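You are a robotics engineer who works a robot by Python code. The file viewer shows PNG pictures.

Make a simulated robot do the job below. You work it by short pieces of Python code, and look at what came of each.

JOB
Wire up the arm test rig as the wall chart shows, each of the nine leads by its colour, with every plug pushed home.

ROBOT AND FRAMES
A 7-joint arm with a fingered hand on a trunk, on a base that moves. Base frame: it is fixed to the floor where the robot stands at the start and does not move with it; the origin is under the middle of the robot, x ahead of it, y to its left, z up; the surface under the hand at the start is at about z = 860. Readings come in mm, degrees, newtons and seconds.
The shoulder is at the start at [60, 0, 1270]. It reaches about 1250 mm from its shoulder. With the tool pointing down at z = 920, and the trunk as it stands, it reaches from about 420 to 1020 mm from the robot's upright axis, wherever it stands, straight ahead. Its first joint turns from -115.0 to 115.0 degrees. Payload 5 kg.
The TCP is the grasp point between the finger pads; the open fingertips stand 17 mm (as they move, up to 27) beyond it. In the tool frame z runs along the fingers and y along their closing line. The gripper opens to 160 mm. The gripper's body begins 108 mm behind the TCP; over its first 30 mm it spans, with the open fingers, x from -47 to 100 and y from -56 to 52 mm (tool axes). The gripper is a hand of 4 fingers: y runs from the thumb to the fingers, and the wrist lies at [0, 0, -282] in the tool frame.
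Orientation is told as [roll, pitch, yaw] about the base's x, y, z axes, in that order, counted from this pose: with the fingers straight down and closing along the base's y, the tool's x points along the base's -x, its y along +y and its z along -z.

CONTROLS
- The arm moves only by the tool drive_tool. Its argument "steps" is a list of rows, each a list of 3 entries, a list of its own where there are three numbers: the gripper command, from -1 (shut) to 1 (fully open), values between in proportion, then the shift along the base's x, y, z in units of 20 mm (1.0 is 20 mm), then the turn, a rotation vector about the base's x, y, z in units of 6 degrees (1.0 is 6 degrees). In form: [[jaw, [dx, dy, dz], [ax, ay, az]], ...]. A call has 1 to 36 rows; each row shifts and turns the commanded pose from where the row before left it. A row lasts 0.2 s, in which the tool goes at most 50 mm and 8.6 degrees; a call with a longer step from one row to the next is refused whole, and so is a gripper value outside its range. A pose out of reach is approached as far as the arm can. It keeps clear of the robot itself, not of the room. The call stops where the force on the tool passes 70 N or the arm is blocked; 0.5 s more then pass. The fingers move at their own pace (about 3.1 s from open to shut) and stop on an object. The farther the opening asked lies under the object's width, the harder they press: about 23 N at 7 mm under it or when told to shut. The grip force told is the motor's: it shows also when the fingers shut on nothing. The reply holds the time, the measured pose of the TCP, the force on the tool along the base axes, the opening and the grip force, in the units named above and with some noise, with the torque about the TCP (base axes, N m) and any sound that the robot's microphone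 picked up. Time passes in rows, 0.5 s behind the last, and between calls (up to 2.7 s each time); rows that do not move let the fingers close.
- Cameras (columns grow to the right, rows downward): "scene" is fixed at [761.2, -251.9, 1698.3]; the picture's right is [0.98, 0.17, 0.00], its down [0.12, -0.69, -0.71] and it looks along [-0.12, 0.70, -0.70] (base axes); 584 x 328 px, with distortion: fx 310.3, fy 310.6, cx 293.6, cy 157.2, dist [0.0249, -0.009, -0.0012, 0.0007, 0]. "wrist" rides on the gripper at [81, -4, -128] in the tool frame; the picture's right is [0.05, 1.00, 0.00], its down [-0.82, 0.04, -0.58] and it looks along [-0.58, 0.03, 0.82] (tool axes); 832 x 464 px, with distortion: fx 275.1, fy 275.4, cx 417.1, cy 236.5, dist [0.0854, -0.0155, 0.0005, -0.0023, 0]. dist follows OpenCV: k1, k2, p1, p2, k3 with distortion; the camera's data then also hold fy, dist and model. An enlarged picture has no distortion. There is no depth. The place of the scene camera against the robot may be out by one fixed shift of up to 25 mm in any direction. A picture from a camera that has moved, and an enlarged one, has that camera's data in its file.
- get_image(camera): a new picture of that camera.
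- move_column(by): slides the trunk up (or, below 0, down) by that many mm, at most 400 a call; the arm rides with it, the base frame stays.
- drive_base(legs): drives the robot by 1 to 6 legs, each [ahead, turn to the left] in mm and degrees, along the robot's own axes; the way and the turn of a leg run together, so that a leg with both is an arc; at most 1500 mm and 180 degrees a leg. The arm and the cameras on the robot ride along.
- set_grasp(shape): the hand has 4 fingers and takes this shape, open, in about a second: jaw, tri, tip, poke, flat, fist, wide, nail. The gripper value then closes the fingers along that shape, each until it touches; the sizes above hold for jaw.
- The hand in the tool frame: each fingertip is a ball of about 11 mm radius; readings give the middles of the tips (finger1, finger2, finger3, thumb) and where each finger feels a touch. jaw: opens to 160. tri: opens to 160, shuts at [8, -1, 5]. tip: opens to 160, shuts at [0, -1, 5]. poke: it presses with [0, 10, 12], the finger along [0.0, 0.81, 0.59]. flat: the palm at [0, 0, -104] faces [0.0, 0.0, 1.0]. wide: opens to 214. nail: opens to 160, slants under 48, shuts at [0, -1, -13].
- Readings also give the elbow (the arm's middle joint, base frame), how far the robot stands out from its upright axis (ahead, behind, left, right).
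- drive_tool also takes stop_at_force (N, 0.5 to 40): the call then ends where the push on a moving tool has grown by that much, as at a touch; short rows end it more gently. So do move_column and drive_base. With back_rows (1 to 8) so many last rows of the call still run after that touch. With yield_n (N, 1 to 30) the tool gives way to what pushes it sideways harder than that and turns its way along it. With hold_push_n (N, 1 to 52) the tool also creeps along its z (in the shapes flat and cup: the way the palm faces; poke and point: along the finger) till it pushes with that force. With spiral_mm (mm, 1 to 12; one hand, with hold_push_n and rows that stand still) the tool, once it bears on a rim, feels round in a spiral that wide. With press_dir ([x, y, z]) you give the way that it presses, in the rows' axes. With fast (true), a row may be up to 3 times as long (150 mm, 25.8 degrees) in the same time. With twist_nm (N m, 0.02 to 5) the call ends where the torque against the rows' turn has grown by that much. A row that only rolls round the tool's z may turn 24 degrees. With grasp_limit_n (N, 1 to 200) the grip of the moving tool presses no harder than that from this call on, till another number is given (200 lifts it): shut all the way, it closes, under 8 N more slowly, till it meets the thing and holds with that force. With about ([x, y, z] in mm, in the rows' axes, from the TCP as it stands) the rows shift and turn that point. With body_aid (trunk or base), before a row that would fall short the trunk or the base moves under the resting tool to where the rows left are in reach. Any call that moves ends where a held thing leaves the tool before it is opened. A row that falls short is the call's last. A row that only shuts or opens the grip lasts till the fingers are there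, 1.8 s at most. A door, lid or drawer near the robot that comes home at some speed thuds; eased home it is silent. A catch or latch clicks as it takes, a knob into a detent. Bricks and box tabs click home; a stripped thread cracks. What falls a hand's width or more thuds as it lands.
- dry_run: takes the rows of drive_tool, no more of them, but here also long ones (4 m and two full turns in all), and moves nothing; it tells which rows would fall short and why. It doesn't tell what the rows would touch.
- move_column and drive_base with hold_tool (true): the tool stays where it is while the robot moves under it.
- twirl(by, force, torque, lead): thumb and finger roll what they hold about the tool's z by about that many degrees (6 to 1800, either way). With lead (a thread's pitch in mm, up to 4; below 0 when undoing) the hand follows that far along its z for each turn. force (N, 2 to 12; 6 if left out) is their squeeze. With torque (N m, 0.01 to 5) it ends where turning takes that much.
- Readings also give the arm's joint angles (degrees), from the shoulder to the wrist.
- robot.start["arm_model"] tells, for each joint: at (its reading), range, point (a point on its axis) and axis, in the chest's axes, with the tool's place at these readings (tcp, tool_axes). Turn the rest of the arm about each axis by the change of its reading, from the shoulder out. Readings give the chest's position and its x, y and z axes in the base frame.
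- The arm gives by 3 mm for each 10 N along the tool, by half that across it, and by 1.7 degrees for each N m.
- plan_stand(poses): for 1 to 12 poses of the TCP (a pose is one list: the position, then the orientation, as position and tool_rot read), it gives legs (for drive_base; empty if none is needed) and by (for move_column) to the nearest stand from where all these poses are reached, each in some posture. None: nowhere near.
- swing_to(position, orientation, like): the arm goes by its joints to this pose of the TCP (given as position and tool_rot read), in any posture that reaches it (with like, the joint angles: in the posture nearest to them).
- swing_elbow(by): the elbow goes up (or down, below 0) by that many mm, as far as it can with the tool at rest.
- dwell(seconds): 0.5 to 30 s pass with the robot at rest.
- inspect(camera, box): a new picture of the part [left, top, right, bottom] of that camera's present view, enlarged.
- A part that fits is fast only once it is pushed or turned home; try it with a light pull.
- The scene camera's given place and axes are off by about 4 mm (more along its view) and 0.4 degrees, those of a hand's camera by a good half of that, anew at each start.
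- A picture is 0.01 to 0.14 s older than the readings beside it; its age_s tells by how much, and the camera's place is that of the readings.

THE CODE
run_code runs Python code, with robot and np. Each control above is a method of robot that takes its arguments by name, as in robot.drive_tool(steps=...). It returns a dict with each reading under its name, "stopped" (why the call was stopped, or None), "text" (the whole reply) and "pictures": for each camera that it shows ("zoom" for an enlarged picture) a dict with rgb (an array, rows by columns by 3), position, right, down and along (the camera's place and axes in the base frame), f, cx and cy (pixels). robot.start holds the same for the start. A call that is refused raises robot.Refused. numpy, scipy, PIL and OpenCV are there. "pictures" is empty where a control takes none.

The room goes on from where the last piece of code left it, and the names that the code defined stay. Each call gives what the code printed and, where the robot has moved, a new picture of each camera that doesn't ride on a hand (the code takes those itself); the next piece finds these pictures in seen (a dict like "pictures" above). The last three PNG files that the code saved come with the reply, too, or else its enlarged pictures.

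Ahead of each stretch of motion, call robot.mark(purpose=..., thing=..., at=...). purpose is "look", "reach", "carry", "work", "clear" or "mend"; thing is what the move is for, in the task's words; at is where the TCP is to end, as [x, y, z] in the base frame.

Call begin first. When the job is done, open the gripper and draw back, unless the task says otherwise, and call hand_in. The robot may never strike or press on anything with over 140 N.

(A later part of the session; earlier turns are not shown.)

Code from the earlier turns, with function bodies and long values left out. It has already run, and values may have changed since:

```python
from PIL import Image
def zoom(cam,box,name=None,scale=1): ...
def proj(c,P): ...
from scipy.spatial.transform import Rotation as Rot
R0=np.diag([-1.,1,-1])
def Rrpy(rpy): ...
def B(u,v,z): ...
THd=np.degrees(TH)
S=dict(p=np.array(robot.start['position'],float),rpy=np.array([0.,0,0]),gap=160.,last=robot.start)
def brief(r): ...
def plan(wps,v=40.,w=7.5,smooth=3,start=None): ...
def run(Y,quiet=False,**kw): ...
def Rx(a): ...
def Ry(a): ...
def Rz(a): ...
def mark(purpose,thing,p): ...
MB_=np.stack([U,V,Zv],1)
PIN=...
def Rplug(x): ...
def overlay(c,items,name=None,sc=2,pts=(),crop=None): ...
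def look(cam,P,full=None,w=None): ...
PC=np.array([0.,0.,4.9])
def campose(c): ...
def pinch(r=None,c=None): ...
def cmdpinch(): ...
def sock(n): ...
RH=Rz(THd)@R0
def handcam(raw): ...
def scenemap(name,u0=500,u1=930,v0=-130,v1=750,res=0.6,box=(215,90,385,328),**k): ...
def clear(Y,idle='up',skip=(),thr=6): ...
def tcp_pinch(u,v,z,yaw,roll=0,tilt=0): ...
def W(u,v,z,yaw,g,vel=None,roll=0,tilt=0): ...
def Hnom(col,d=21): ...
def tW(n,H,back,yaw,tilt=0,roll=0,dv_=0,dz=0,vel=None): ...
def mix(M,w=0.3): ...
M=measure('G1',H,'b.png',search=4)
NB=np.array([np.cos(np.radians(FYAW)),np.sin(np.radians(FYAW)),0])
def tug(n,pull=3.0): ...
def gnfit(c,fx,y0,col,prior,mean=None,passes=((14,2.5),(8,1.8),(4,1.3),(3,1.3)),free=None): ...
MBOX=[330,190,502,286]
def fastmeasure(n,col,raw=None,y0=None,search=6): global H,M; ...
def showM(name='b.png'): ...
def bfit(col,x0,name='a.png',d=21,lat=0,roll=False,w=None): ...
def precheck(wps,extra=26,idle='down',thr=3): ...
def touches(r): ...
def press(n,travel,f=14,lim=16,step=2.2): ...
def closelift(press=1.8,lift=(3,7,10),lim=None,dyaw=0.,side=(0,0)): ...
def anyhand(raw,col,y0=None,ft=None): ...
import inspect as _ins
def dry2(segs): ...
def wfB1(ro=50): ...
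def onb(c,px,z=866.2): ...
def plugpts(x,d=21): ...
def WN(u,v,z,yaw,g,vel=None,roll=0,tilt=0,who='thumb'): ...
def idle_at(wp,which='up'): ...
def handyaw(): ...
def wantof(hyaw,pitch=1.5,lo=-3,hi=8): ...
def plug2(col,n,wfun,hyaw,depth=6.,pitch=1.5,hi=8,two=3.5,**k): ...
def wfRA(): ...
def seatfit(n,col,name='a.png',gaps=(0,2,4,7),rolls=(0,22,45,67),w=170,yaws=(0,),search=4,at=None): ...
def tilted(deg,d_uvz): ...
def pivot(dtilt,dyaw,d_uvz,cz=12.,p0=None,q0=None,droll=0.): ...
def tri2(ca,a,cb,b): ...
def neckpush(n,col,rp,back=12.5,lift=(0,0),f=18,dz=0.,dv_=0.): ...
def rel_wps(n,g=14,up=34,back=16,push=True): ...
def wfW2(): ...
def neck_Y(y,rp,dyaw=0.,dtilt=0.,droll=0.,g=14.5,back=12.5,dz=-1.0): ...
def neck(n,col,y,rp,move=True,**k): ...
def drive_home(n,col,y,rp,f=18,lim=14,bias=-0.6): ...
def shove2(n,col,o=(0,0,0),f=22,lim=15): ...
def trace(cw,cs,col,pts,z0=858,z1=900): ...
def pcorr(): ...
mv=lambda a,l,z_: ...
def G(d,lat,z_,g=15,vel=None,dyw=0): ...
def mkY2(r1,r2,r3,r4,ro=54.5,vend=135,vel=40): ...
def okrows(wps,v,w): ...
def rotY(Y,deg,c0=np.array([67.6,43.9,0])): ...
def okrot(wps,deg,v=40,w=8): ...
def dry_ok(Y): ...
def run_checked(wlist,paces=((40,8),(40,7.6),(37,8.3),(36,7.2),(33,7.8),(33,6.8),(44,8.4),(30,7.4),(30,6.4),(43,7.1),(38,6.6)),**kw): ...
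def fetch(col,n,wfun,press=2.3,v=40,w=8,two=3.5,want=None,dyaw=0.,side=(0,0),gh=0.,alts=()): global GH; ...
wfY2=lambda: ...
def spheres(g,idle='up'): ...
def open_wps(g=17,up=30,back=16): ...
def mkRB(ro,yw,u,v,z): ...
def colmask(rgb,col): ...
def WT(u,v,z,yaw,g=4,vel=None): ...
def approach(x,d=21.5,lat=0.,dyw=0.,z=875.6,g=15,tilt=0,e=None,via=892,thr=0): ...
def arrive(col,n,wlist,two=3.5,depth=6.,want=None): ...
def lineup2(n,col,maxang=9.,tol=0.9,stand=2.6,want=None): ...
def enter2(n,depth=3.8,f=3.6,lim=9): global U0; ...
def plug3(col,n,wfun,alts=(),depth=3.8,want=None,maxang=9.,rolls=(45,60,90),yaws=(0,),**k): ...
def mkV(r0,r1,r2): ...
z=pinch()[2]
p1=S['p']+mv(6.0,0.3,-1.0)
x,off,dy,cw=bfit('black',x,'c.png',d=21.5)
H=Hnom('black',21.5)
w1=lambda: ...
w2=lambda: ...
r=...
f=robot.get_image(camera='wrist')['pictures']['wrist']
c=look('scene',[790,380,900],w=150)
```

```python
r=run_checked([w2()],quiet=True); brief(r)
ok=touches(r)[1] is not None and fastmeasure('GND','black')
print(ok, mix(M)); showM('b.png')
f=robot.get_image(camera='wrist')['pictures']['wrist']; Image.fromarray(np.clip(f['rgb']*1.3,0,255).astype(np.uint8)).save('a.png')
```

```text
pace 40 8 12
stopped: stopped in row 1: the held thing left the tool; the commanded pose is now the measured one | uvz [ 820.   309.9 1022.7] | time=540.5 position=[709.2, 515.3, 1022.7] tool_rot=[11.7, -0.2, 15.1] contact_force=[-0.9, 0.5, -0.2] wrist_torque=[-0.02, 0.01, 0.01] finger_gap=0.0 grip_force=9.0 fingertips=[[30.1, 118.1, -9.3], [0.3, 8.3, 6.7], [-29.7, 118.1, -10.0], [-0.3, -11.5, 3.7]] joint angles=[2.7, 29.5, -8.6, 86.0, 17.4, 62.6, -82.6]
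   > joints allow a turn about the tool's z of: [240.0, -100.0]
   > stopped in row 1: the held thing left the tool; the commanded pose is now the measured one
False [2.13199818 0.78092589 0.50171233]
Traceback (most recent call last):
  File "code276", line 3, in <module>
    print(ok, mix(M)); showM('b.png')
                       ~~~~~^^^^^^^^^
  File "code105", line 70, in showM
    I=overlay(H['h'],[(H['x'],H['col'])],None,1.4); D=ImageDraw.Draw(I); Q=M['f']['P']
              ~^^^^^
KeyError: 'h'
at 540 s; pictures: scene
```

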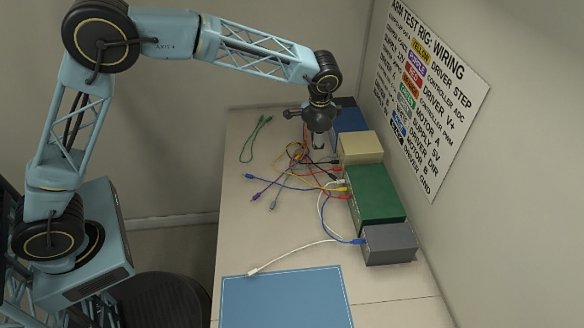

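```python
print(r['text'][-400:])
T=scenemap('a.png',u0=620,u1=930,v0=60,v1=620,res=0.45)
f=robot.get_image(camera='wrist')['pictures']['wrist']; z=zoom('wrist',[200,0,620,234]); Image.fromarray(np.clip(z['rgb']*1.3,0,255).astype(np.uint8)).save('b.png')
```

```text
joints allow a turn about the tool's z of: [240.0, -100.0]
trunk travel left (down, up): [-397.0, 593.0]
robot x, y, heading: [67.5, 43.9, 40.5]
stands out: [886.0, 310.0, 370.0, 350.0]
chest position: [67.6, 45.0, 1041.9]
chest axes: [[0.7619, 0.6477, -0.0001], [-0.6477, 0.7619, 0.0], [0.0001, 0.0001, 1.0]]
stopped in row 1: the held thing left the tool; the commanded pose is now the measured one
at 540 s; pictures: a.png, b.png
```

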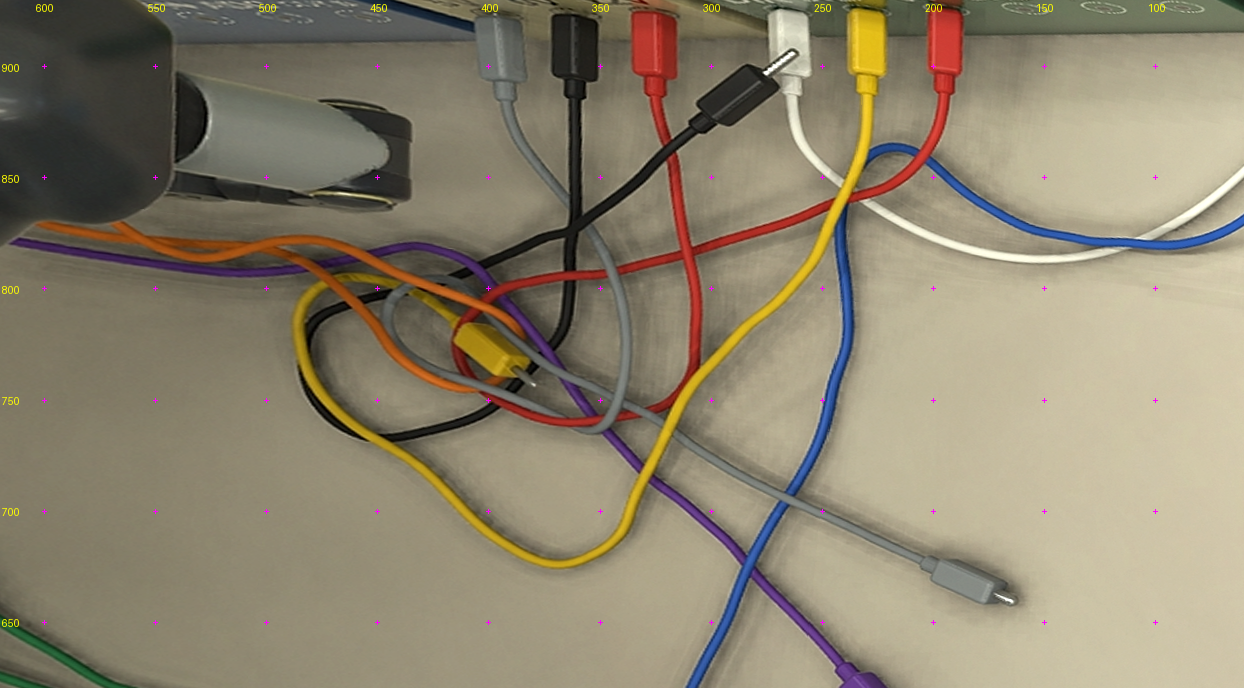

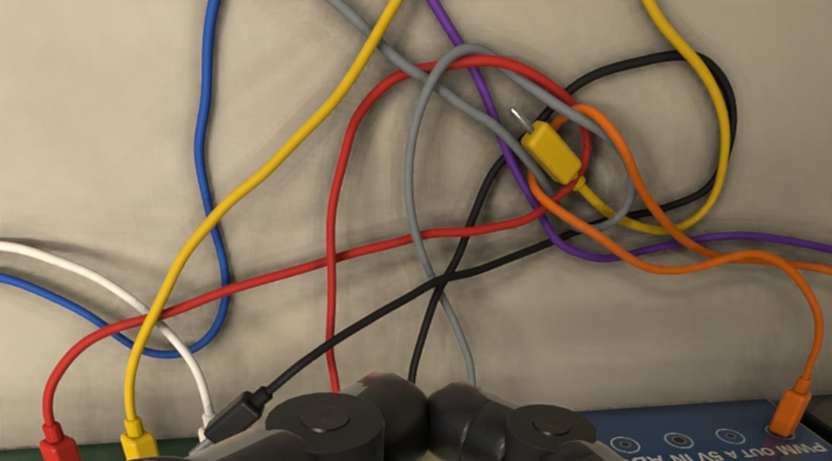

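```python
cs=look('scene',[875,262,903],w=40); Image.fromarray(np.clip(cs['rgb']*1.3,0,255).astype(np.uint8)).save('a.png')
cw=look('wrist',[868,270,900],w=140); Image.fromarray(np.clip(cw['rgb']*1.3,0,255).astype(np.uint8)).save('b.png')
print(cs['rgb'].shape,cw['rgb'].shape)
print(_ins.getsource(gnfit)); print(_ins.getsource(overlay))
```

```text
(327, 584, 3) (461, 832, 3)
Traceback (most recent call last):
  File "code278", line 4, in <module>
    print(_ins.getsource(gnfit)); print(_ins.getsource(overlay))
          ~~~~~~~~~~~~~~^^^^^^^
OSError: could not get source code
at 540 s; pictures: a.png, b.png
```

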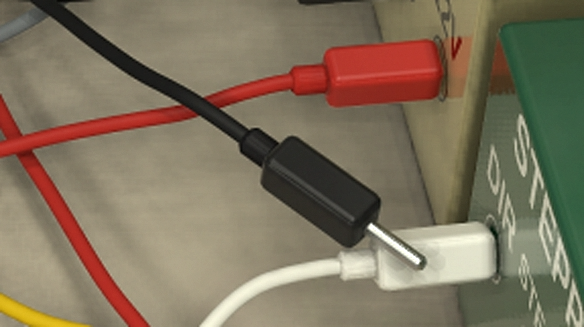

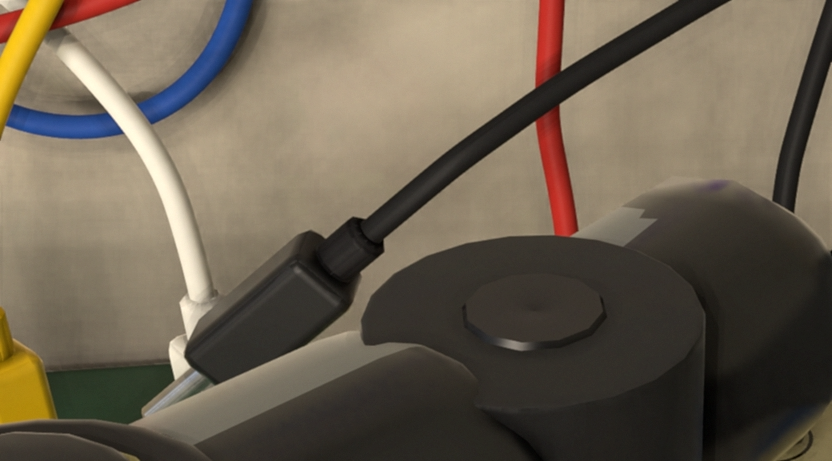

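```python
print('pin tip',tri2(cs,(423,263),cw,(146,412)))
print('boot end',tri2(cs,(246,141),cw,(368,232)))
for p_,s_ in trace(cw,cs,'black',[(400,205),(440,176),(490,140),(550,97),(600,66),(660,33),(720,2)],865,920): print('black',p_.round(1),round(s_,1))
for p_,s_ in trace(cw,cs,'red',[(552,10),(548,70),(555,170),(565,230)],865,920): print('red',p_.round(1),round(s_,1))
for p_,s_ in trace(cw,cs,'white',[(200,290),(188,230),(165,165),(130,110),(75,55)],865,920): print('white',p_.round(1),round(s_,1))
print(sock('DIR'),sock('12V'),sock('GND'))
```

```text
pin tip (array([894.3, 225.6, 907.4]), np.float64(2.3))
boot end (array([861.2, 263.8, 912.4]), np.float64(0.5))
Traceback (most recent call last):
  File "code279", line 3, in <module>
    for p_,s_ in trace(cw,cs,'black',[(400,205),(440,176),(490,140),(550,97),(600,66),(660,33),(720,2)],865,920): print('black',p_.round(1),round(s_,1))
                 ~~~~~^^^^^^^^^^^^^^^^^^^^^^^^^^^^^^^^^^^^^^^^^^^^^^^^^^^^^^^^^^^^^^^^^^^^^^^^^^^^^^^^^^^^^^^^^^
  File "code210", line 2, in trace
    ms=colmask(cs['rgb'],col); ds=ndimage.gaussian_filter(ndimage.distance_transform_edt(ms)-ndimage.distance_transform_edt(~ms),1); out=[]
  File "code229", line 3, in colmask
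    return {'blue':(B_>1.5*R_)&(B_>1.25*G_)&(B_>45),'red':(R_>1.9*G_)&(R_>1.9*B_)&(G_<1.35*B_+5),'yellow':(G_>2.0*B_)&(G_>0.66*R_)&(R_>G_),'green':(G_>1.35*R_)&(G_>1.2*B_),
           ~~~~~~~~~~~~~~~~~~~~~~~~~~~~~~~~~~~~~~~~~~~~~~~~~~~~~~~~~~~~~~~~~~~~~~~~~~~~~~~~~~~~~~~~~~~~~~~~~~~~~~~~~~~~~~~~~~~~~~~~~~~~~~~~~~~~~~~~~~~~~~~~~~~~~~~~~~~~~~~~~
KeyError: 'black'
at 540 s; pictures: none, as the robot has not moved
```

```python
A_=np.array([894.3,225.6,907.4]); B_=np.array([861.2,263.8,912.4]); d_=(A_-B_)/np.linalg.norm(A_-B_)
x0=np.r_[B_+d_*35.3,np.degrees(np.arctan2(d_[1],d_[0])),np.degrees(np.arcsin(d_[2])),0]
cw['mask']=[((560,400),190)]; cs['mask']=[]
out=[]
for ro in (0,22,45,67):
    xw,gw=gnfit(cw,lambda y:y,np.r_[x0[:5],ro],'black',(2,2,2,4,4,25)); xs_,gs=gnfit(cs,lambda y:y,np.r_[x0[:5],ro],'black',(2,2,2,4,4,25),passes=((8,2),(5,1.5),(3,1.0)))
    print(ro,xw.round(1),round(gw,2),xs_.round(1),round(gs,2)); out.append((gw,xw,gs,xs_))
xw=max(out,key=lambda t:t[0])[1]; xs_=max(out,key=lambda t:t[2])[3]
overlay(cw,[(xw,'black')],'a.png',1.2); overlay(cs,[(xs_,'black')],'b.png',1.6)
```

```text
0 [884.8 237.5 909.  -48.6  -5.2   6. ] 0.35 [885.1 237.6 909.4 -49.6  -6.8  10.4] 0.45
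22 [884.7 237.5 909.3 -48.6  -5.    7.3] 0.34 [885.3 237.8 909.7 -48.4  -6.2  14.5] 0.46
45 [884.8 237.7 908.8 -48.6  -5.2  32.9] 0.24 [884.9 237.8 909.5 -50.1  -6.1  60.2] 0.39
67 [884.4 237.2 908.4 -49.3  -6.8  91.2] 0.25 [885.  237.6 909.3 -50.3  -6.5  63.1] 0.34
at 540 s; pictures: a.png, b.png
```

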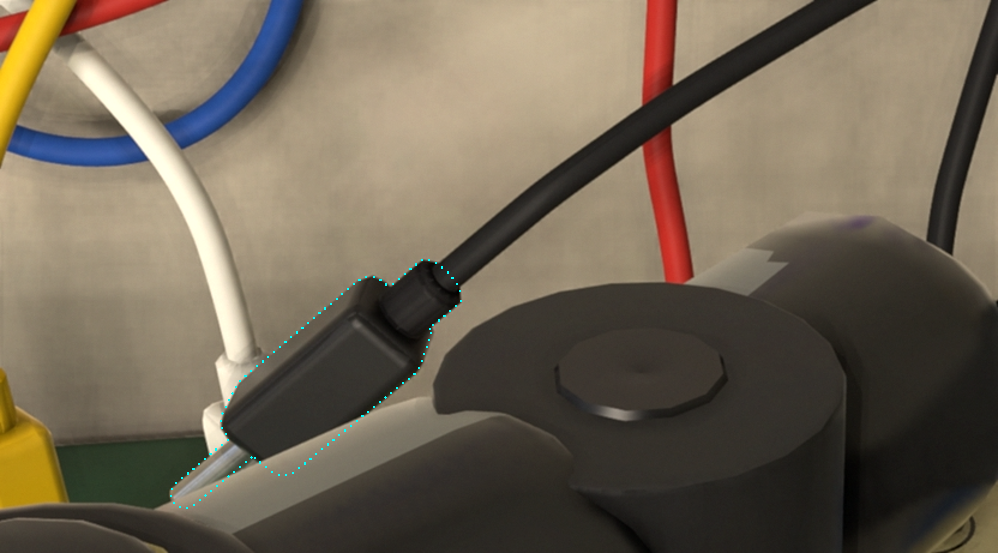

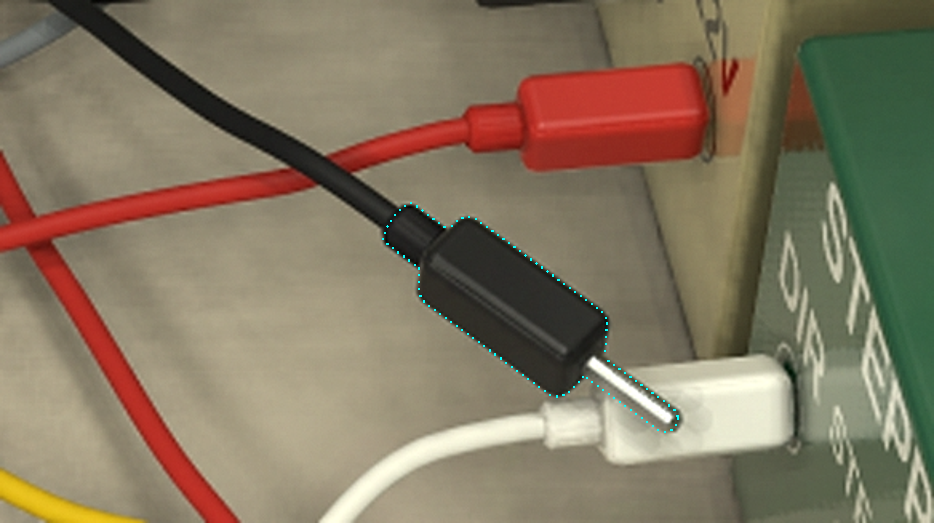

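```python
xp=np.array([884.8,237.6,909.2,-49,-5.5,10])
def gpose(x,d,roll,tilt,skew=0,h=1.0,back=0.,lat=0.6):
    Rb=Rz(x[3])@Ry(-x[4])@Rx(roll)@Rz(skew)@Ry(-tilt); R=Rz(THd)@Rb@R0
    P=x[:3]+Rplug(x)@np.array([-d,0,0])+Rb@np.array([0,lat,h+back])
    q=Rot.from_matrix(R@R0.T).as_euler('xyz',degrees=True); q[2]+=360*np.round((S['rpy'][2]-q[2])/360)
    return B(*P)-R@PC,q
for ro in (32,38,44):
  for ti in (0,9):
    for sk in (0,):
        p,q=gpose(xp,21,ro,ti,sk); print(ro,ti,sk,end=' '); clear([np.r_[p,q,23]],'up',thr=9)
p,q=gpose(xp,21,40,8); nm,sp=spheres(23,'up'); P=(sp[:,:3]@Rrpy(q).T+p)@MB_
for n_,p_,r_ in zip(nm,P,sp[:,3]):
    if p_[2]-r_<915: print(n_,p_.round(0),round(r_,1))
```

```text
32 0 0 clear: {'supply': (-8.3, 'idle', 0)} of 1
32 9 0 clear: {'supply': (-6.4, 'idle', 0)} of 1
38 0 0 clear: {'supply': (1.1, 'idle', 0)} of 1
38 9 0 clear: {'supply': (3.2, 'idle', 0)} of 1
44 0 0 clear: {} of 1
44 9 0 clear: {} of 1
finger [885. 263. 925.] 10.5
thumb [856. 242. 898.] 12.0
thumb [850. 238. 901.] 12.7
thumb [843. 233. 903.] 13.3
thumb [837. 229. 906.] 14.0
thumb [826. 221. 907.] 14.7
thumb [815. 213. 908.] 15.3
thumb [804. 205. 910.] 16.0
thumb [799. 202. 928.] 15.7
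nail [861. 246. 885.] 1.2
at 540 s; pictures: none, as the robot has not moved
```

```python
G=lambda d,back,g,vel=None,x=xp:(*gpose(x,d,42,8,back=back),g)+(() if vel is None else (vel,))
wps=[G(50,70,22),G(42,22,24,18),G(38,0,24,7)]
Y=plan(wps,v=30,w=7); bad=clear(Y[1:],'up',thr=10); print(len(Y),dry_ok(Y))
if dry_ok(Y) and all(b[0]>2 for b in bad.values()):
    mark('mend','black plug, to take it up where it fell',G(21,0,24)[0])
    r=run(Y,grasp_limit_n=14)
    cw=look('wrist',xp[:3]+Rplug(xp)@np.array([-18,0,0]),w=220)
    pt,Rt=campose(cw['raw']); ft=S['last']['fingertips']; cw['mask']=[]
    for P,rr in ((ft[1],12.0),(ft[3],14.5)):
        for dy_,dz_ in ((0,0.5),(8,-12),(16,-22)):
            q,Z=proj(cw,pt+Rt@np.array([0,P[1]+np.sign(P[1])*dy_,P[2]+dz_])); cw['mask'].append((q,rr*cw['f']/Z))
    xw,gw=gnfit(cw,lambda y:y,xp,'black',(3,3,3,4,4,15)); print(xw.round(1),gw,pinch(c=cw)-cmdpinch()); overlay(cw,[(xw,'black')],'a.png',1.2)
```

```text
clear: {} of 17
18 True
stopped: None | uvz [856.4 264.2 917.4] | time=544.4 position=[756.3, 480.8, 917.4] tool_rot=[41.8, -0.4, -39.0] contact_force=[-0.1, -0.5, 0.2] wrist_torque=[0.01, 0.01, 0.0] finger_gap=23.9 grip_force=0.1 fingertips=[[30.1, 118.1, -9.3], [-0.2, 22.5, 6.1], [-29.5, 121.5, -12.9], [-0.1, -23.9, 4.0]] joint angles=[22.0, 27.5, 8.9, 115.2, 94.3, 12.8, -116.2]
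   > joints allow a turn about the tool's z of: [100.0, -60.0]
   err [-0.8 -0.2 -0.2] rows 17
[886.8 238.  909.8 -47.9  -6.6   7.6] 0.39542077656442876 [ 0.20650754 -0.28787142 -0.55012719]
at 544 s; pictures: scene, a.png
```

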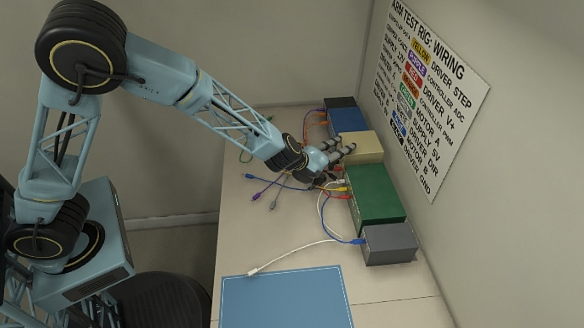

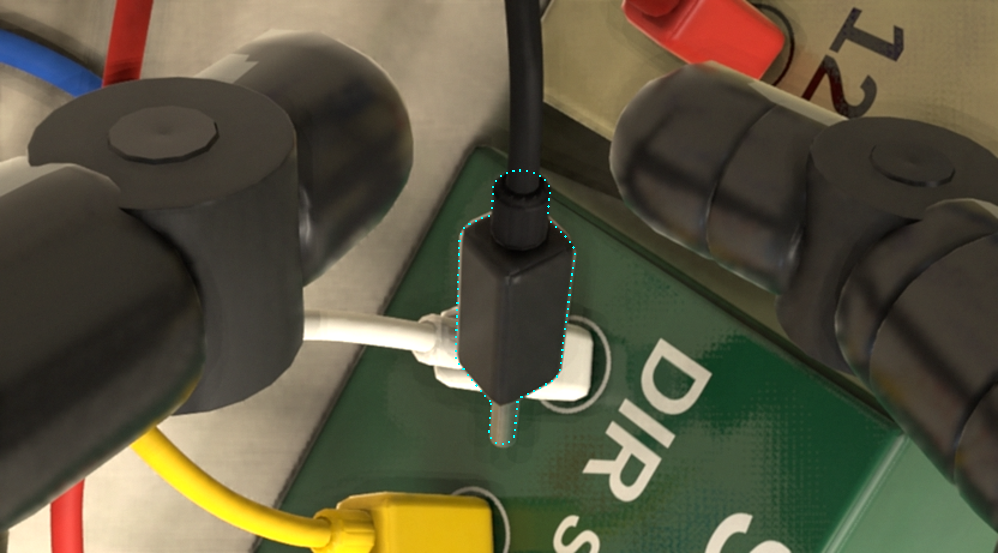

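```python
xp=np.array([885.8,237.8,909.5,-48.3,-6.2,8])
wps=[G(21,0,23,5,x=xp),G(21,0,7.5,x=xp)]
Y=plan(wps,smooth=1); Y=np.vstack([Y,Y[-1:]]); r=run(Y,grasp_limit_n=14)
cw=look('wrist',xp[:3]+Rplug(xp)@np.array([-14,0,0]),w=200); Image.fromarray(cw['rgb']).save('a.png')
```

```text
stopped: None | uvz [870.3 253.4 918.9] | time=546.7 position=[772.6, 474.1, 918.9] tool_rot=[42.2, 0.4, -38.4] contact_force=[0.2, 2.8, 5.4] wrist_torque=[0.18, -0.13, 0.0] finger_gap=14.7 grip_force=13.9 fingertips=[[29.6, 111.8, -4.9], [0.3, 11.7, 4.0], [-29.8, 112.0, -4.8], [-0.4, -18.0, 3.2]] joint angles=[23.3, 28.4, 8.4, 113.5, 88.8, 14.9, -111.8]
   > mean force: [0.25, 1.18, 2.47]
   > touch: [[29.9, 105.3, 1.0], [0.3, 4.1, 2.5], [-29.2, 107.5, 1.2], [0.7, -8.2, 3.9]]
   > joints allow a turn about the tool's z of: [280.0, -60.0]
   err [0.6 2.4 2.3] rows 6
at 547 s; pictures: scene, a.png
```

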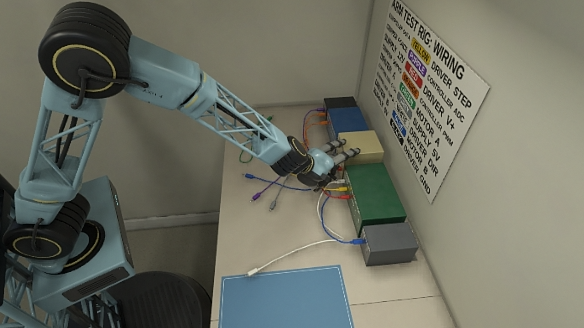

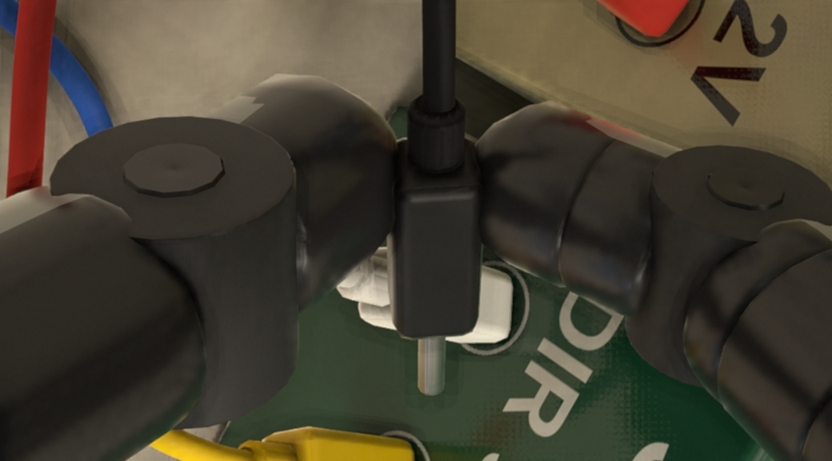

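```python
def deephand(raw,col,y0=None,ft=None):
    """plug held round its middle: free fit in the hand's frame"""
    ft=ft or S['last']['fingertips']; h=handcam(raw); h['mask']=[]
    for P,rr in ((ft[1],11.5),(ft[3],13.5)):
        for dy_,dz_ in ((0,1),(7,-11),(15,-22)):
            q,Z=proj(h,RH@np.array([0,P[1]+np.sign(P[1])*dy_,P[2]+dz_])) if False else proj(h,RH@np.array([0,P[1]+np.sign(P[1])*dy_,P[2]+dz_])); h['mask'].append((q,rr*h['f']/Z))
    m_=np.array(H['m']) if 'm' in H else np.array([21,-1.5,-7,0,-8,0.])
    res=[gnfit(h,lambda y:y,(m_+[0,0,0,0,pp,0]) if y0 is None else y0,col,(3,1.5,2.5,6,8,10),m_) for pp in ((0,-8,8) if y0 is None else (0,))]
    x,g=max(res,key=lambda t:t[1]); tip=x[:3]+Rplug(x)@np.array([PIN[col][0],0,0]); print('deep hold',x.round(1),round(g,2),tip.round(1))
    return dict(y=x,x=x,col=col,raw=raw,tip=tip,h=h,good=g+0.1,m=m_)
print(RH.round(2),MBOX)
raw=zoom('wrist',MBOX); H={}; H=deephand(raw,'black'); overlay(H['h'],[(H['x'],'black')],'a.png',1.3)
```

```text
[[-0.96 -0.26  0.  ]
 [-0.26  0.96  0.  ]
 [ 0.    0.   -1.  ]] [330, 190, 502, 286]
deep hold [21.7 -0.8 -7.7  2.  -6.2 -4.9] 0.34 [37.6 -0.3 -9.4]
at 547 s; pictures: a.png
```

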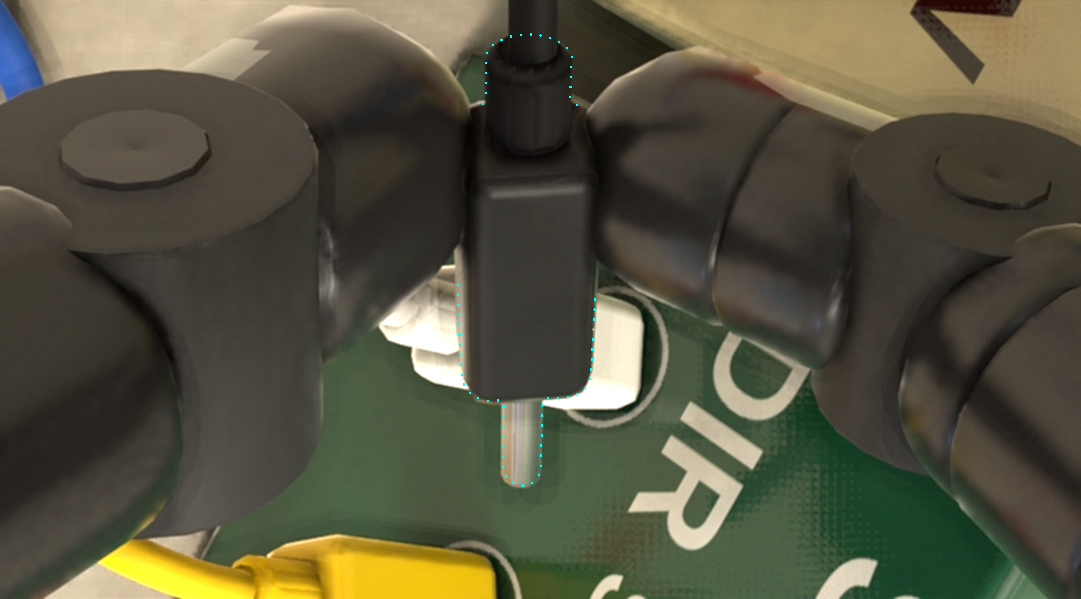

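```python
S['gap']=0.; GH=0.
p0=S['p'].copy(); q0=S['rpy'].copy()
wps=[(p0+B(-4,3,32),q0,0,14),tW('GND',H,45,-22,7,45,dv_=55,dz=58),tW('GND',H,22,0,7,48,dv_=4,dz=16,vel=20),tW('GND',H,7,0,7,48,vel=8)]
Y=plan(wps,v=26,w=7); bad=clear(Y[4:],'down',thr=10); print(len(Y),dry_ok(Y))
if dry_ok(Y) and all(b[0]>1 for b in bad.values()):
    mark('carry','black plug to DRIVER GND',wps[-1][0])
    r=run(Y,grasp_limit_n=14)
    fasthand=deephand
    print(fastmeasure('GND','black',y0=H['y']),mix(M)); showM('a.png')
    f=robot.get_image(camera='wrist')['pictures']['wrist']; Image.fromarray(np.clip(f['rgb']*1.3,0,255).astype(np.uint8)).save('b.png')
```

```text
clear: {'supply': (8.0, 'idle', 0)} of 13
17 True
stopped: None | uvz [872.5 129.6 902.9] | time=550.4 position=[807.4, 355.2, 902.9] tool_rot=[48.1, -4.4, 10.5] contact_force=[0.2, -0.3, -0.1] wrist_torque=[-0.04, 0.02, -0.01] finger_gap=12.9 grip_force=13.7 fingertips=[[30.0, 96.7, 4.4], [0.3, 11.7, 4.0], [-30.1, 93.8, 4.6], [-0.4, -18.0, 3.2]] joint angles=[26.9, 42.3, -12.1, 93.4, 63.8, 68.2, -136.8]
   > touch: [-, [-0.6, 5.2, 3.4], -, [-0.1, -8.4, 5.5]]
   > joints allow a turn about the tool's z of: [310.0, -10.0]
   err [ 1.7 -0.2 -0.7] rows 16
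deep hold [21.1 -0.9 -7.1  1.  -6.4 -5.2] 0.37 [37.  -0.6 -8.8]
ring [916.4 135.4 900.8] R 7.72 score 73 | by ring [5.38 2.09 2.25] by plane [5.88 2.44 1.98] | axis yaw 0.1 pitch 1.0 | 0.21s
True [5.73067439 2.33357793 2.06007177]
at 551 s; pictures: scene, a.png, b.png
```

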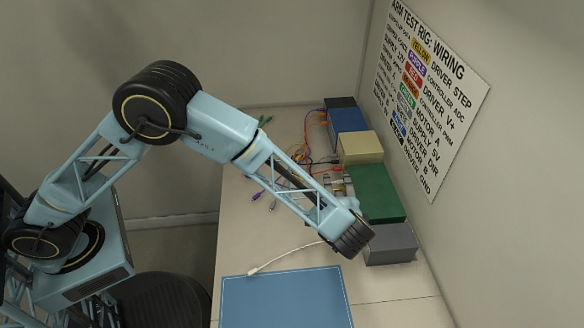

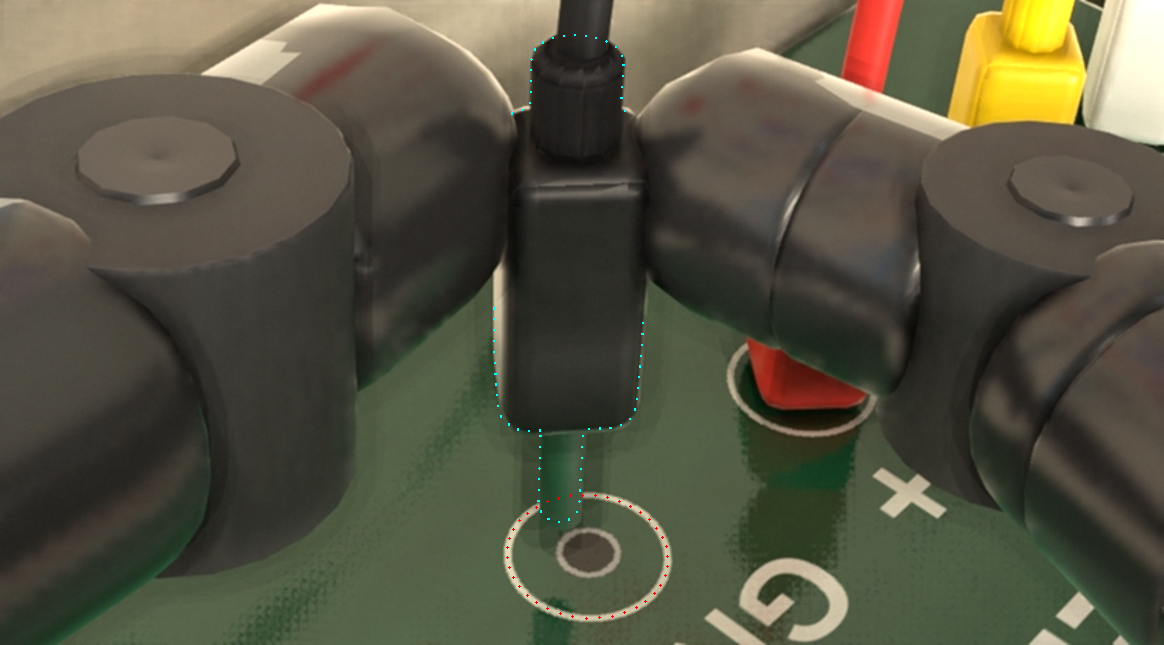

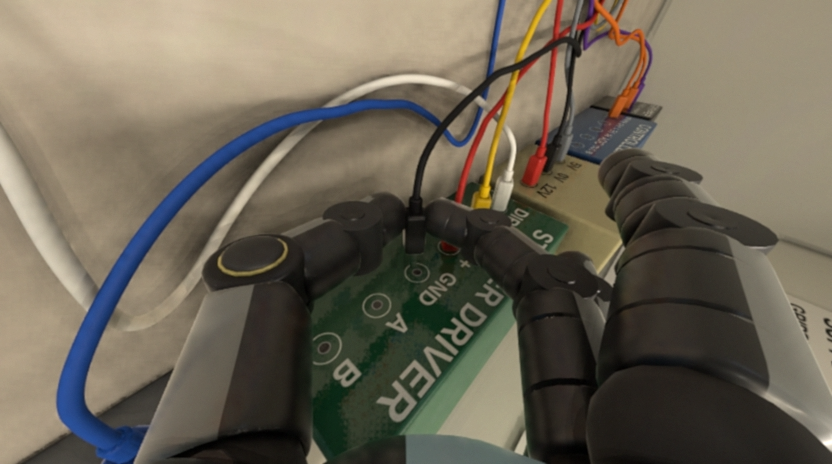

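```python
ok=lineup2('GND','black'); print(ok,mix(M))
e=mix(M); clear([np.r_[S['p']+B(*(NB*(e[0]+16))),S['rpy'],8]],'down',thr=10)
if ok:
    d=enter2('GND',depth=5,f=5,lim=16)
    y,rp=seatfit('GND','black',gaps=(9,11,13),rolls=(30,45,60),search=5)
showM('b.png')
```

```text
deep hold [21.3 -0.9 -7.2  1.  -6.2 -5.7] 0.32 [37.2 -0.6 -9. ]
ring [916.4 134.8 900.9] R 7.74 score 65 | by ring [ 2.16 -1.69  0.25] by plane [ 2.91 -1.19 -0.18] | axis yaw 0.0 pitch 1.0 | 0.14s
deep hold [21.2 -0.9 -7.2  1.  -6.1 -5.8] 0.34 [37.2 -0.6 -8.9]
ring [916.4 134.9 900.1] R 7.75 score 66 | by ring [ 2.17 -0.57  0.35] by plane [ 3.17  0.11 -0.22] | axis yaw -0.2 pitch 1.1 | 0.14s
True [ 2.87111732 -0.0954423  -0.05168151]
clear: {'motor': (9.2, 'thenar', 0), 'driver': (7.2, 'idle', 0), 'plug V+': (5.6, 'nail', 0)} of 1
enter: t 553.7 stopped stopped in row 5: the force on the tool changed by as much a depth 2.2 force [ 0.4  0.4 -0.7] torque [0.04, -0.02, -0.02] gap 12.1
seat GND ring [916.4 135.5 900.2] 61 | gap 14.0 yaw 0.6 pitch 0.9 roll 44 good 0.26 | rear - pinch [-5.4 -0.1 -1.4]
at 554 s; pictures: scene, a.png, b.png
```

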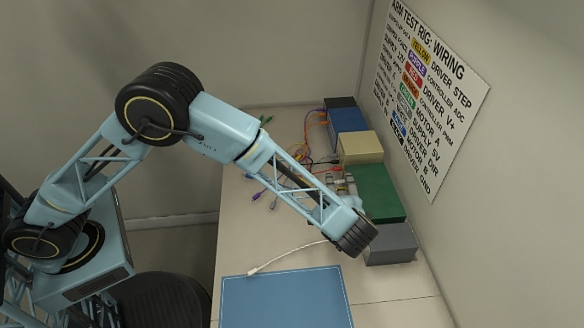

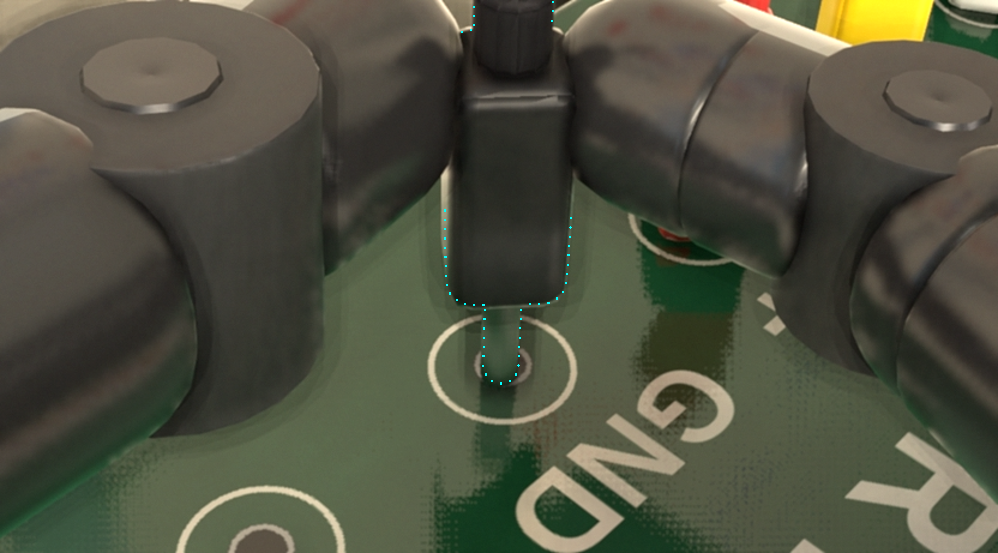

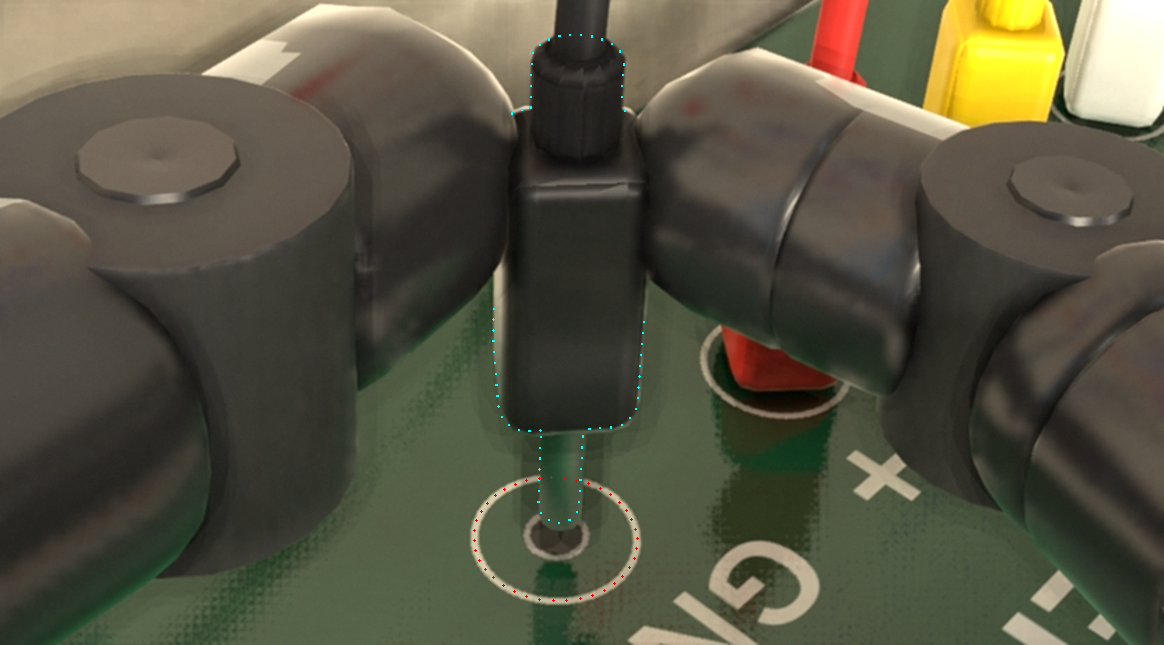

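```python
mark('work','black plug into DRIVER GND',S['p']+B(14,0,0))
ok=press('GND',y[0]+8.5,f=19,lim=20)
if ok: tug('GND')
y2,rp3=seatfit('GND','black',gaps=(0,2,5,9),rolls=(30,45,60),search=5)
```

```text
press: t 556.5 stopped None depth 19.3 force [-18.9  -0.2  -0.1] gap 11.5 [None, [-0.4, 5.2, 3.5], None, [0.5, -7.0, 4.2]] ['heard: snap']
tug: moved -3.1 force [ 5.8  0.6 -0.7] []
seat GND ring [916.4 136.  901.4] 23 | gap 0.0 yaw -0.7 pitch 0.1 roll 45 good 0.33 | rear - pinch [-5.9 -0.3 -0.9]
at 557 s; pictures: scene, a.png
```

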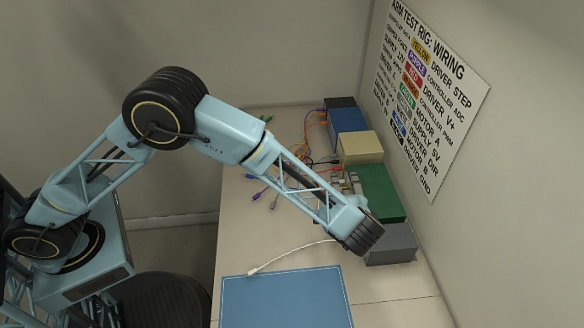

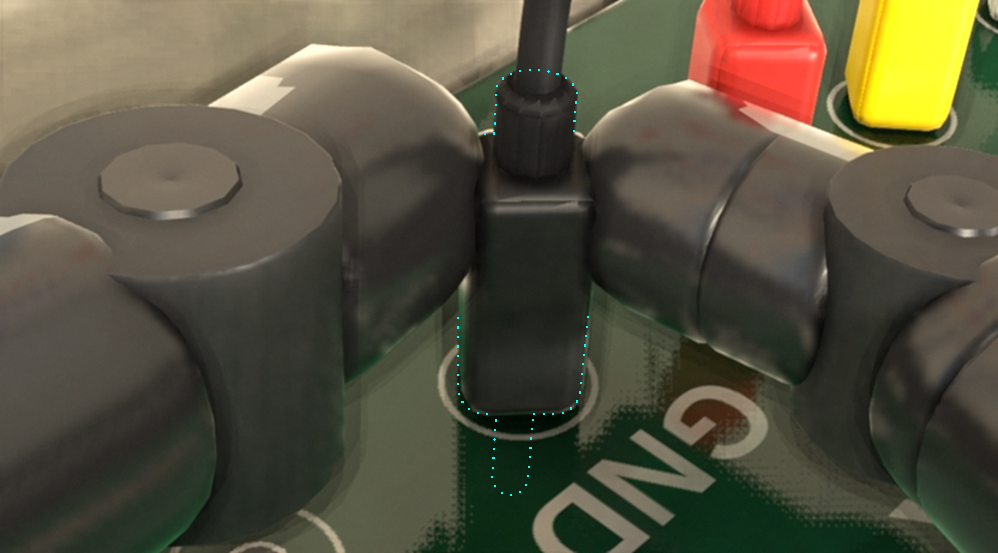

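```python
fasthand=anyhand
wps=open_wps(g=18,up=30,back=16)
wps+= [W(815,160,975,0,15,roll=28,tilt=4),W(765,320,990,0,12,roll=6),W(770,440,965,0,12,25)]
Y=plan(wps,v=40,w=7.6); clear(Y[1:],'up',thr=10); ok=dry_ok(Y); print(len(Y),ok)
if ok:
    mark('clear','black plug in DRIVER GND',wps[2][0]); r=run(Y[:7],quiet=True)
    mark('reach','yellow lead in the tangle',wps[-1][0]); r=run(Y[6:])
    T=scenemap('a.png',u0=640,u1=930,v0=200,v1=620,res=0.35,grid=20)
    cw=look('wrist',[775,410,875],w=260); Image.fromarray(np.clip(cw['rgb']*1.3,0,255).astype(np.uint8)).save('b.png')
    cs=look('scene',[775,410,875],w=50); Image.fromarray(np.clip(cs['rgb']*1.3,0,255).astype(np.uint8)).resize((1168,654),Image.BICUBIC).save('c.png')
```

```text
clear: {'motor': (9.6, 'thenar', 0), 'plug V+': (4.6, 'nail', 1), 'plug GND': (-9.0, 'thumb', 0)} of 19
20 True
stopped: None | uvz [768.1 439.7 970.1] | time=563.0 position=[624.8, 626.8, 970.1] tool_rot=[-0.2, 0.1, 15.6] contact_force=[0.6, 0.2, -0.5] wrist_torque=[-0.01, 0.01, 0.03] finger_gap=12.9 grip_force=0.0 fingertips=[[29.5, 125.7, -15.1], [-0.2, 16.4, 6.7], [-29.0, 124.9, -14.8], [0.6, -18.7, 4.1]] joint angles=[-24.4, 37.4, -27.9, 83.1, 18.3, 64.2, -72.0]
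   > joints allow a turn about the tool's z of: [10.0, -140.0]
   err [-1.8 -0.8  0.2] rows 13
at 563 s; pictures: scene, a.png, b.png, c.png
```

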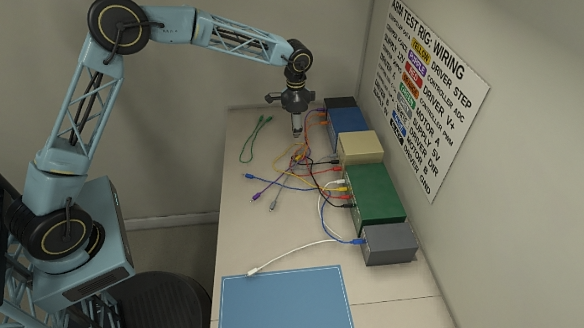

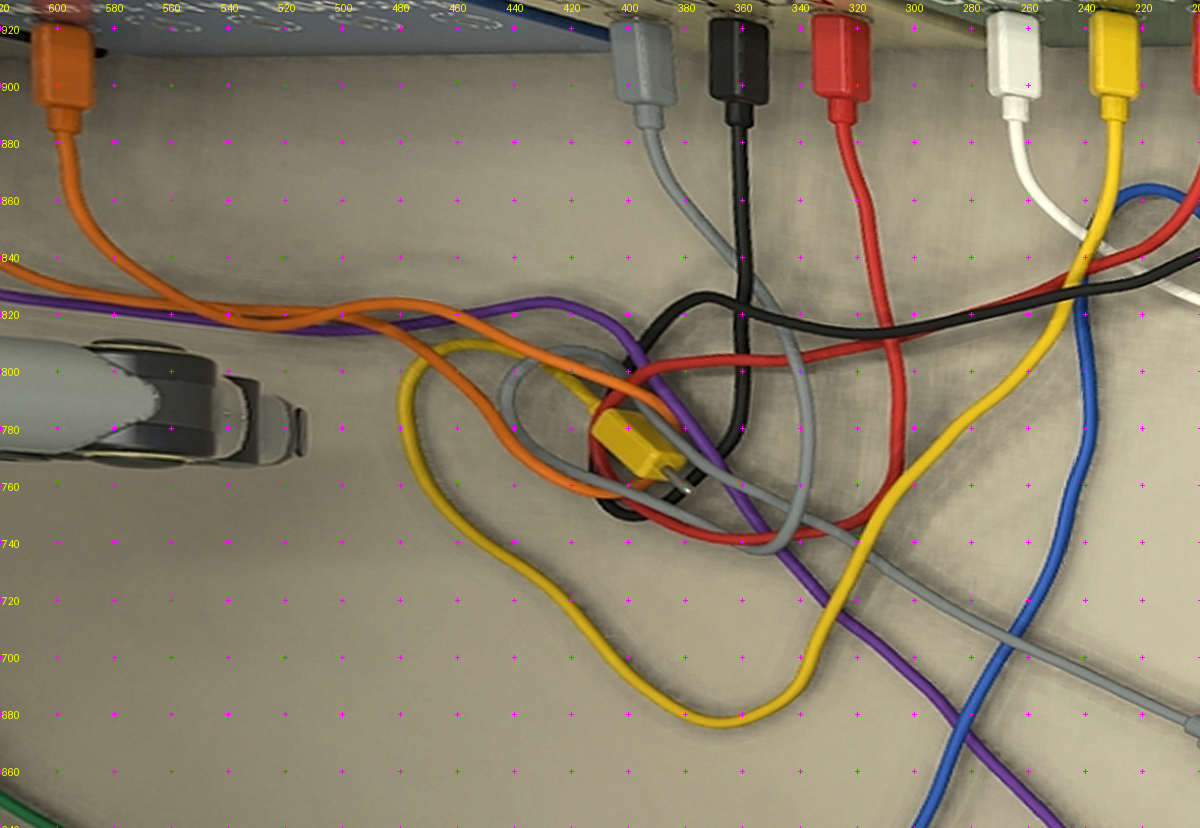

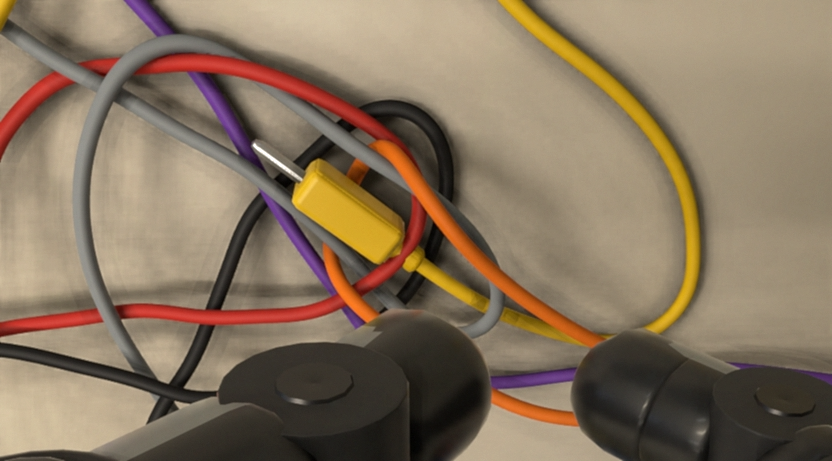

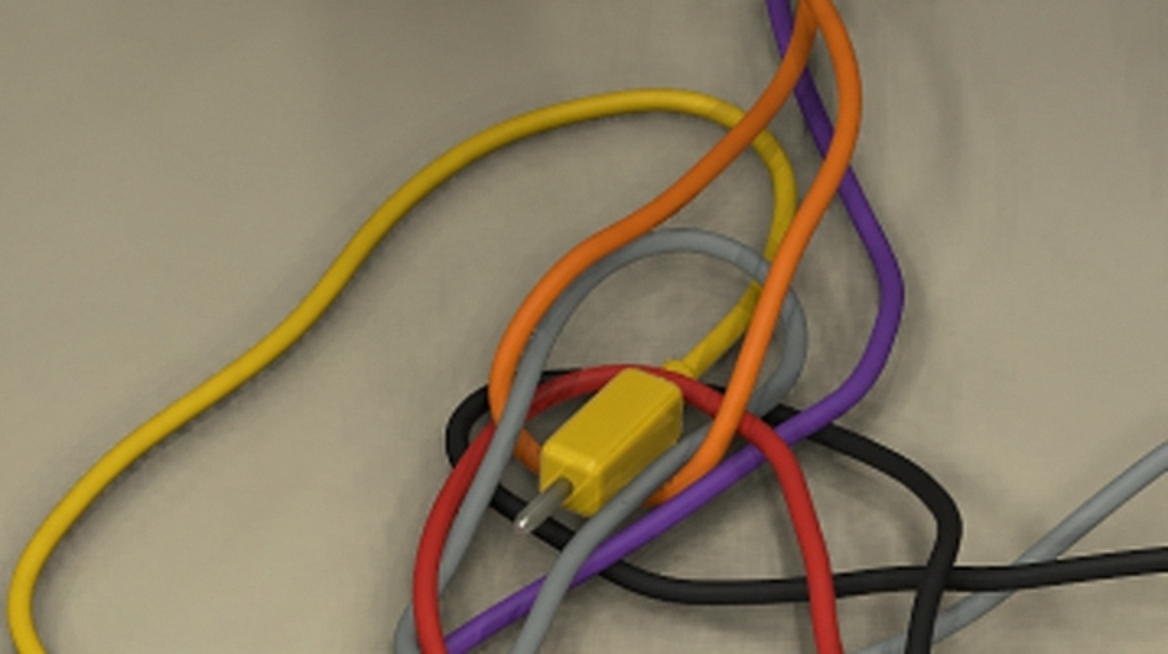

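```python
for px in [(520,12),(580,68),(640,115),(682,180),(693,250),(685,300),(650,332)]: print('yellow',onb(cw,px,862.5).round(1))
cs=look('scene',[775,410,875],w=50)
print('pin tip',tri2(cs,(521/2,524/2),cw,(256,144)))
print('boot end',tri2(cs,(686/2,366/2),cw,(418,264)))
for col_,pts in (('yellow',[(450,285),(520,322),(580,337)]),('orange',[(390,150),(430,205),(480,262),(540,310),(590,340),(335,262),(355,300)]),('red',[(418,220),(395,262),(330,305),(350,110),(250,72)])):
    for p_,s_ in trace(cw,cs,col_,pts,858,900): print(col_,p_.round(1),round(s_,1))
```

```text
yellow [726.2 434.2 862.5]
yellow [737.4 449.3 862.5]
yellow [747.3 465.1 862.5]
yellow [762.6 478.  862.5]
yellow [781.2 484.  862.5]
yellow [795.9 484.2 862.5]
yellow [806.3 475.9 862.5]
pin tip (array([757.4, 372.3, 872.4]), np.float64(0.1))
boot end (array([787.8, 410.5, 867.4]), np.float64(0.5))
yellow [794.5 418.9 864.8] 5.9
yellow [787. 438. 900.] 2.3
yellow [810.2 456.3 860.5] 5.6
orange [760.9 402.6 858.5] 4.9
orange [766.  415.1 883. ] 5.4
orange [779.7 427.5 883. ] 5.2
orange [793.6 443.4 879. ] 5.0
orange [803.3 457.6 875.5] 5.1
orange [788.5 388.5 867.8] 4.8
orange [794.9 394.9 876.8] 5.7
red [775.6 410.6 867.8] 2.3
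red [788.2 404.2 866. ] 1.6
red [802.4 385.8 865. ] 5.7
red [750.2 393.8 864. ] 4.9
red [742.3 371.2 867. ] 5.2
at 563 s; pictures: 1701_zoom.png
```

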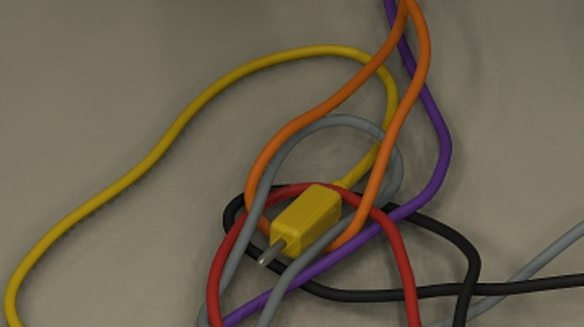

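```python
mark('reach','yellow lead, to draw its plug out of the tangle',B(768,480,875))
r=robot.set_grasp(shape='nail'); S['last']=r; S['gap']=r['finger_gap']; brief(r)
p,q=tcp_pinch(768,480,905,2)
r=run(plan([(S['p']+B(0,20,-8),S['rpy'],70),(p,q,22,10)],smooth=1),grasp_limit_n=10)
f=robot.get_image(camera='wrist')['pictures']['wrist']; Image.fromarray(np.clip(f['rgb']*1.3,0,255).astype(np.uint8)).save('b.png')
c=look('scene',[768,470,920],w=80); Image.fromarray(np.clip(c['rgb']*1.3,0,255).astype(np.uint8)).save('a.png')
```

```text
stopped: None | uvz [768.1 440.  969.9] | time=563.9 position=[624.8, 627.1, 969.9] tool_rot=[-0.1, 0.1, 15.7] contact_force=[-0.6, -0.1, -0.1] wrist_torque=[0.01, 0.01, -0.02] finger_gap=160.0 grip_force=0.2 fingertips=[[29.5, 125.7, -15.1], [-0.5, 89.5, 6.5], [-29.0, 124.9, -14.8], [0.2, -87.2, 5.9]] joint angles=[-24.3, 37.3, -27.8, 83.2, 18.4, 64.1, -72.0]
stopped: None | uvz [768.2 479.  909.4] | time=567.4 position=[614.6, 664.7, 909.4] tool_rot=[-0.2, 0.4, 17.4] contact_force=[0.2, 0.4, 0.4] wrist_torque=[0.01, 0.0, 0.0] finger_gap=28.1 grip_force=0.6 fingertips=[[30.0, 122.6, -14.5], [0.8, 22.7, -11.5], [-29.0, 124.9, -14.8], [-0.1, -26.2, -14.0]] joint angles=[-25.2, 42.5, -26.0, 81.6, 19.8, 60.7, -71.6]
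   > joints allow a turn about the tool's z of: [10.0, -140.0]
   err [ 0.5 -0.9 -0.5] rows 15
at 568 s; pictures: scene, b.png, a.png
```

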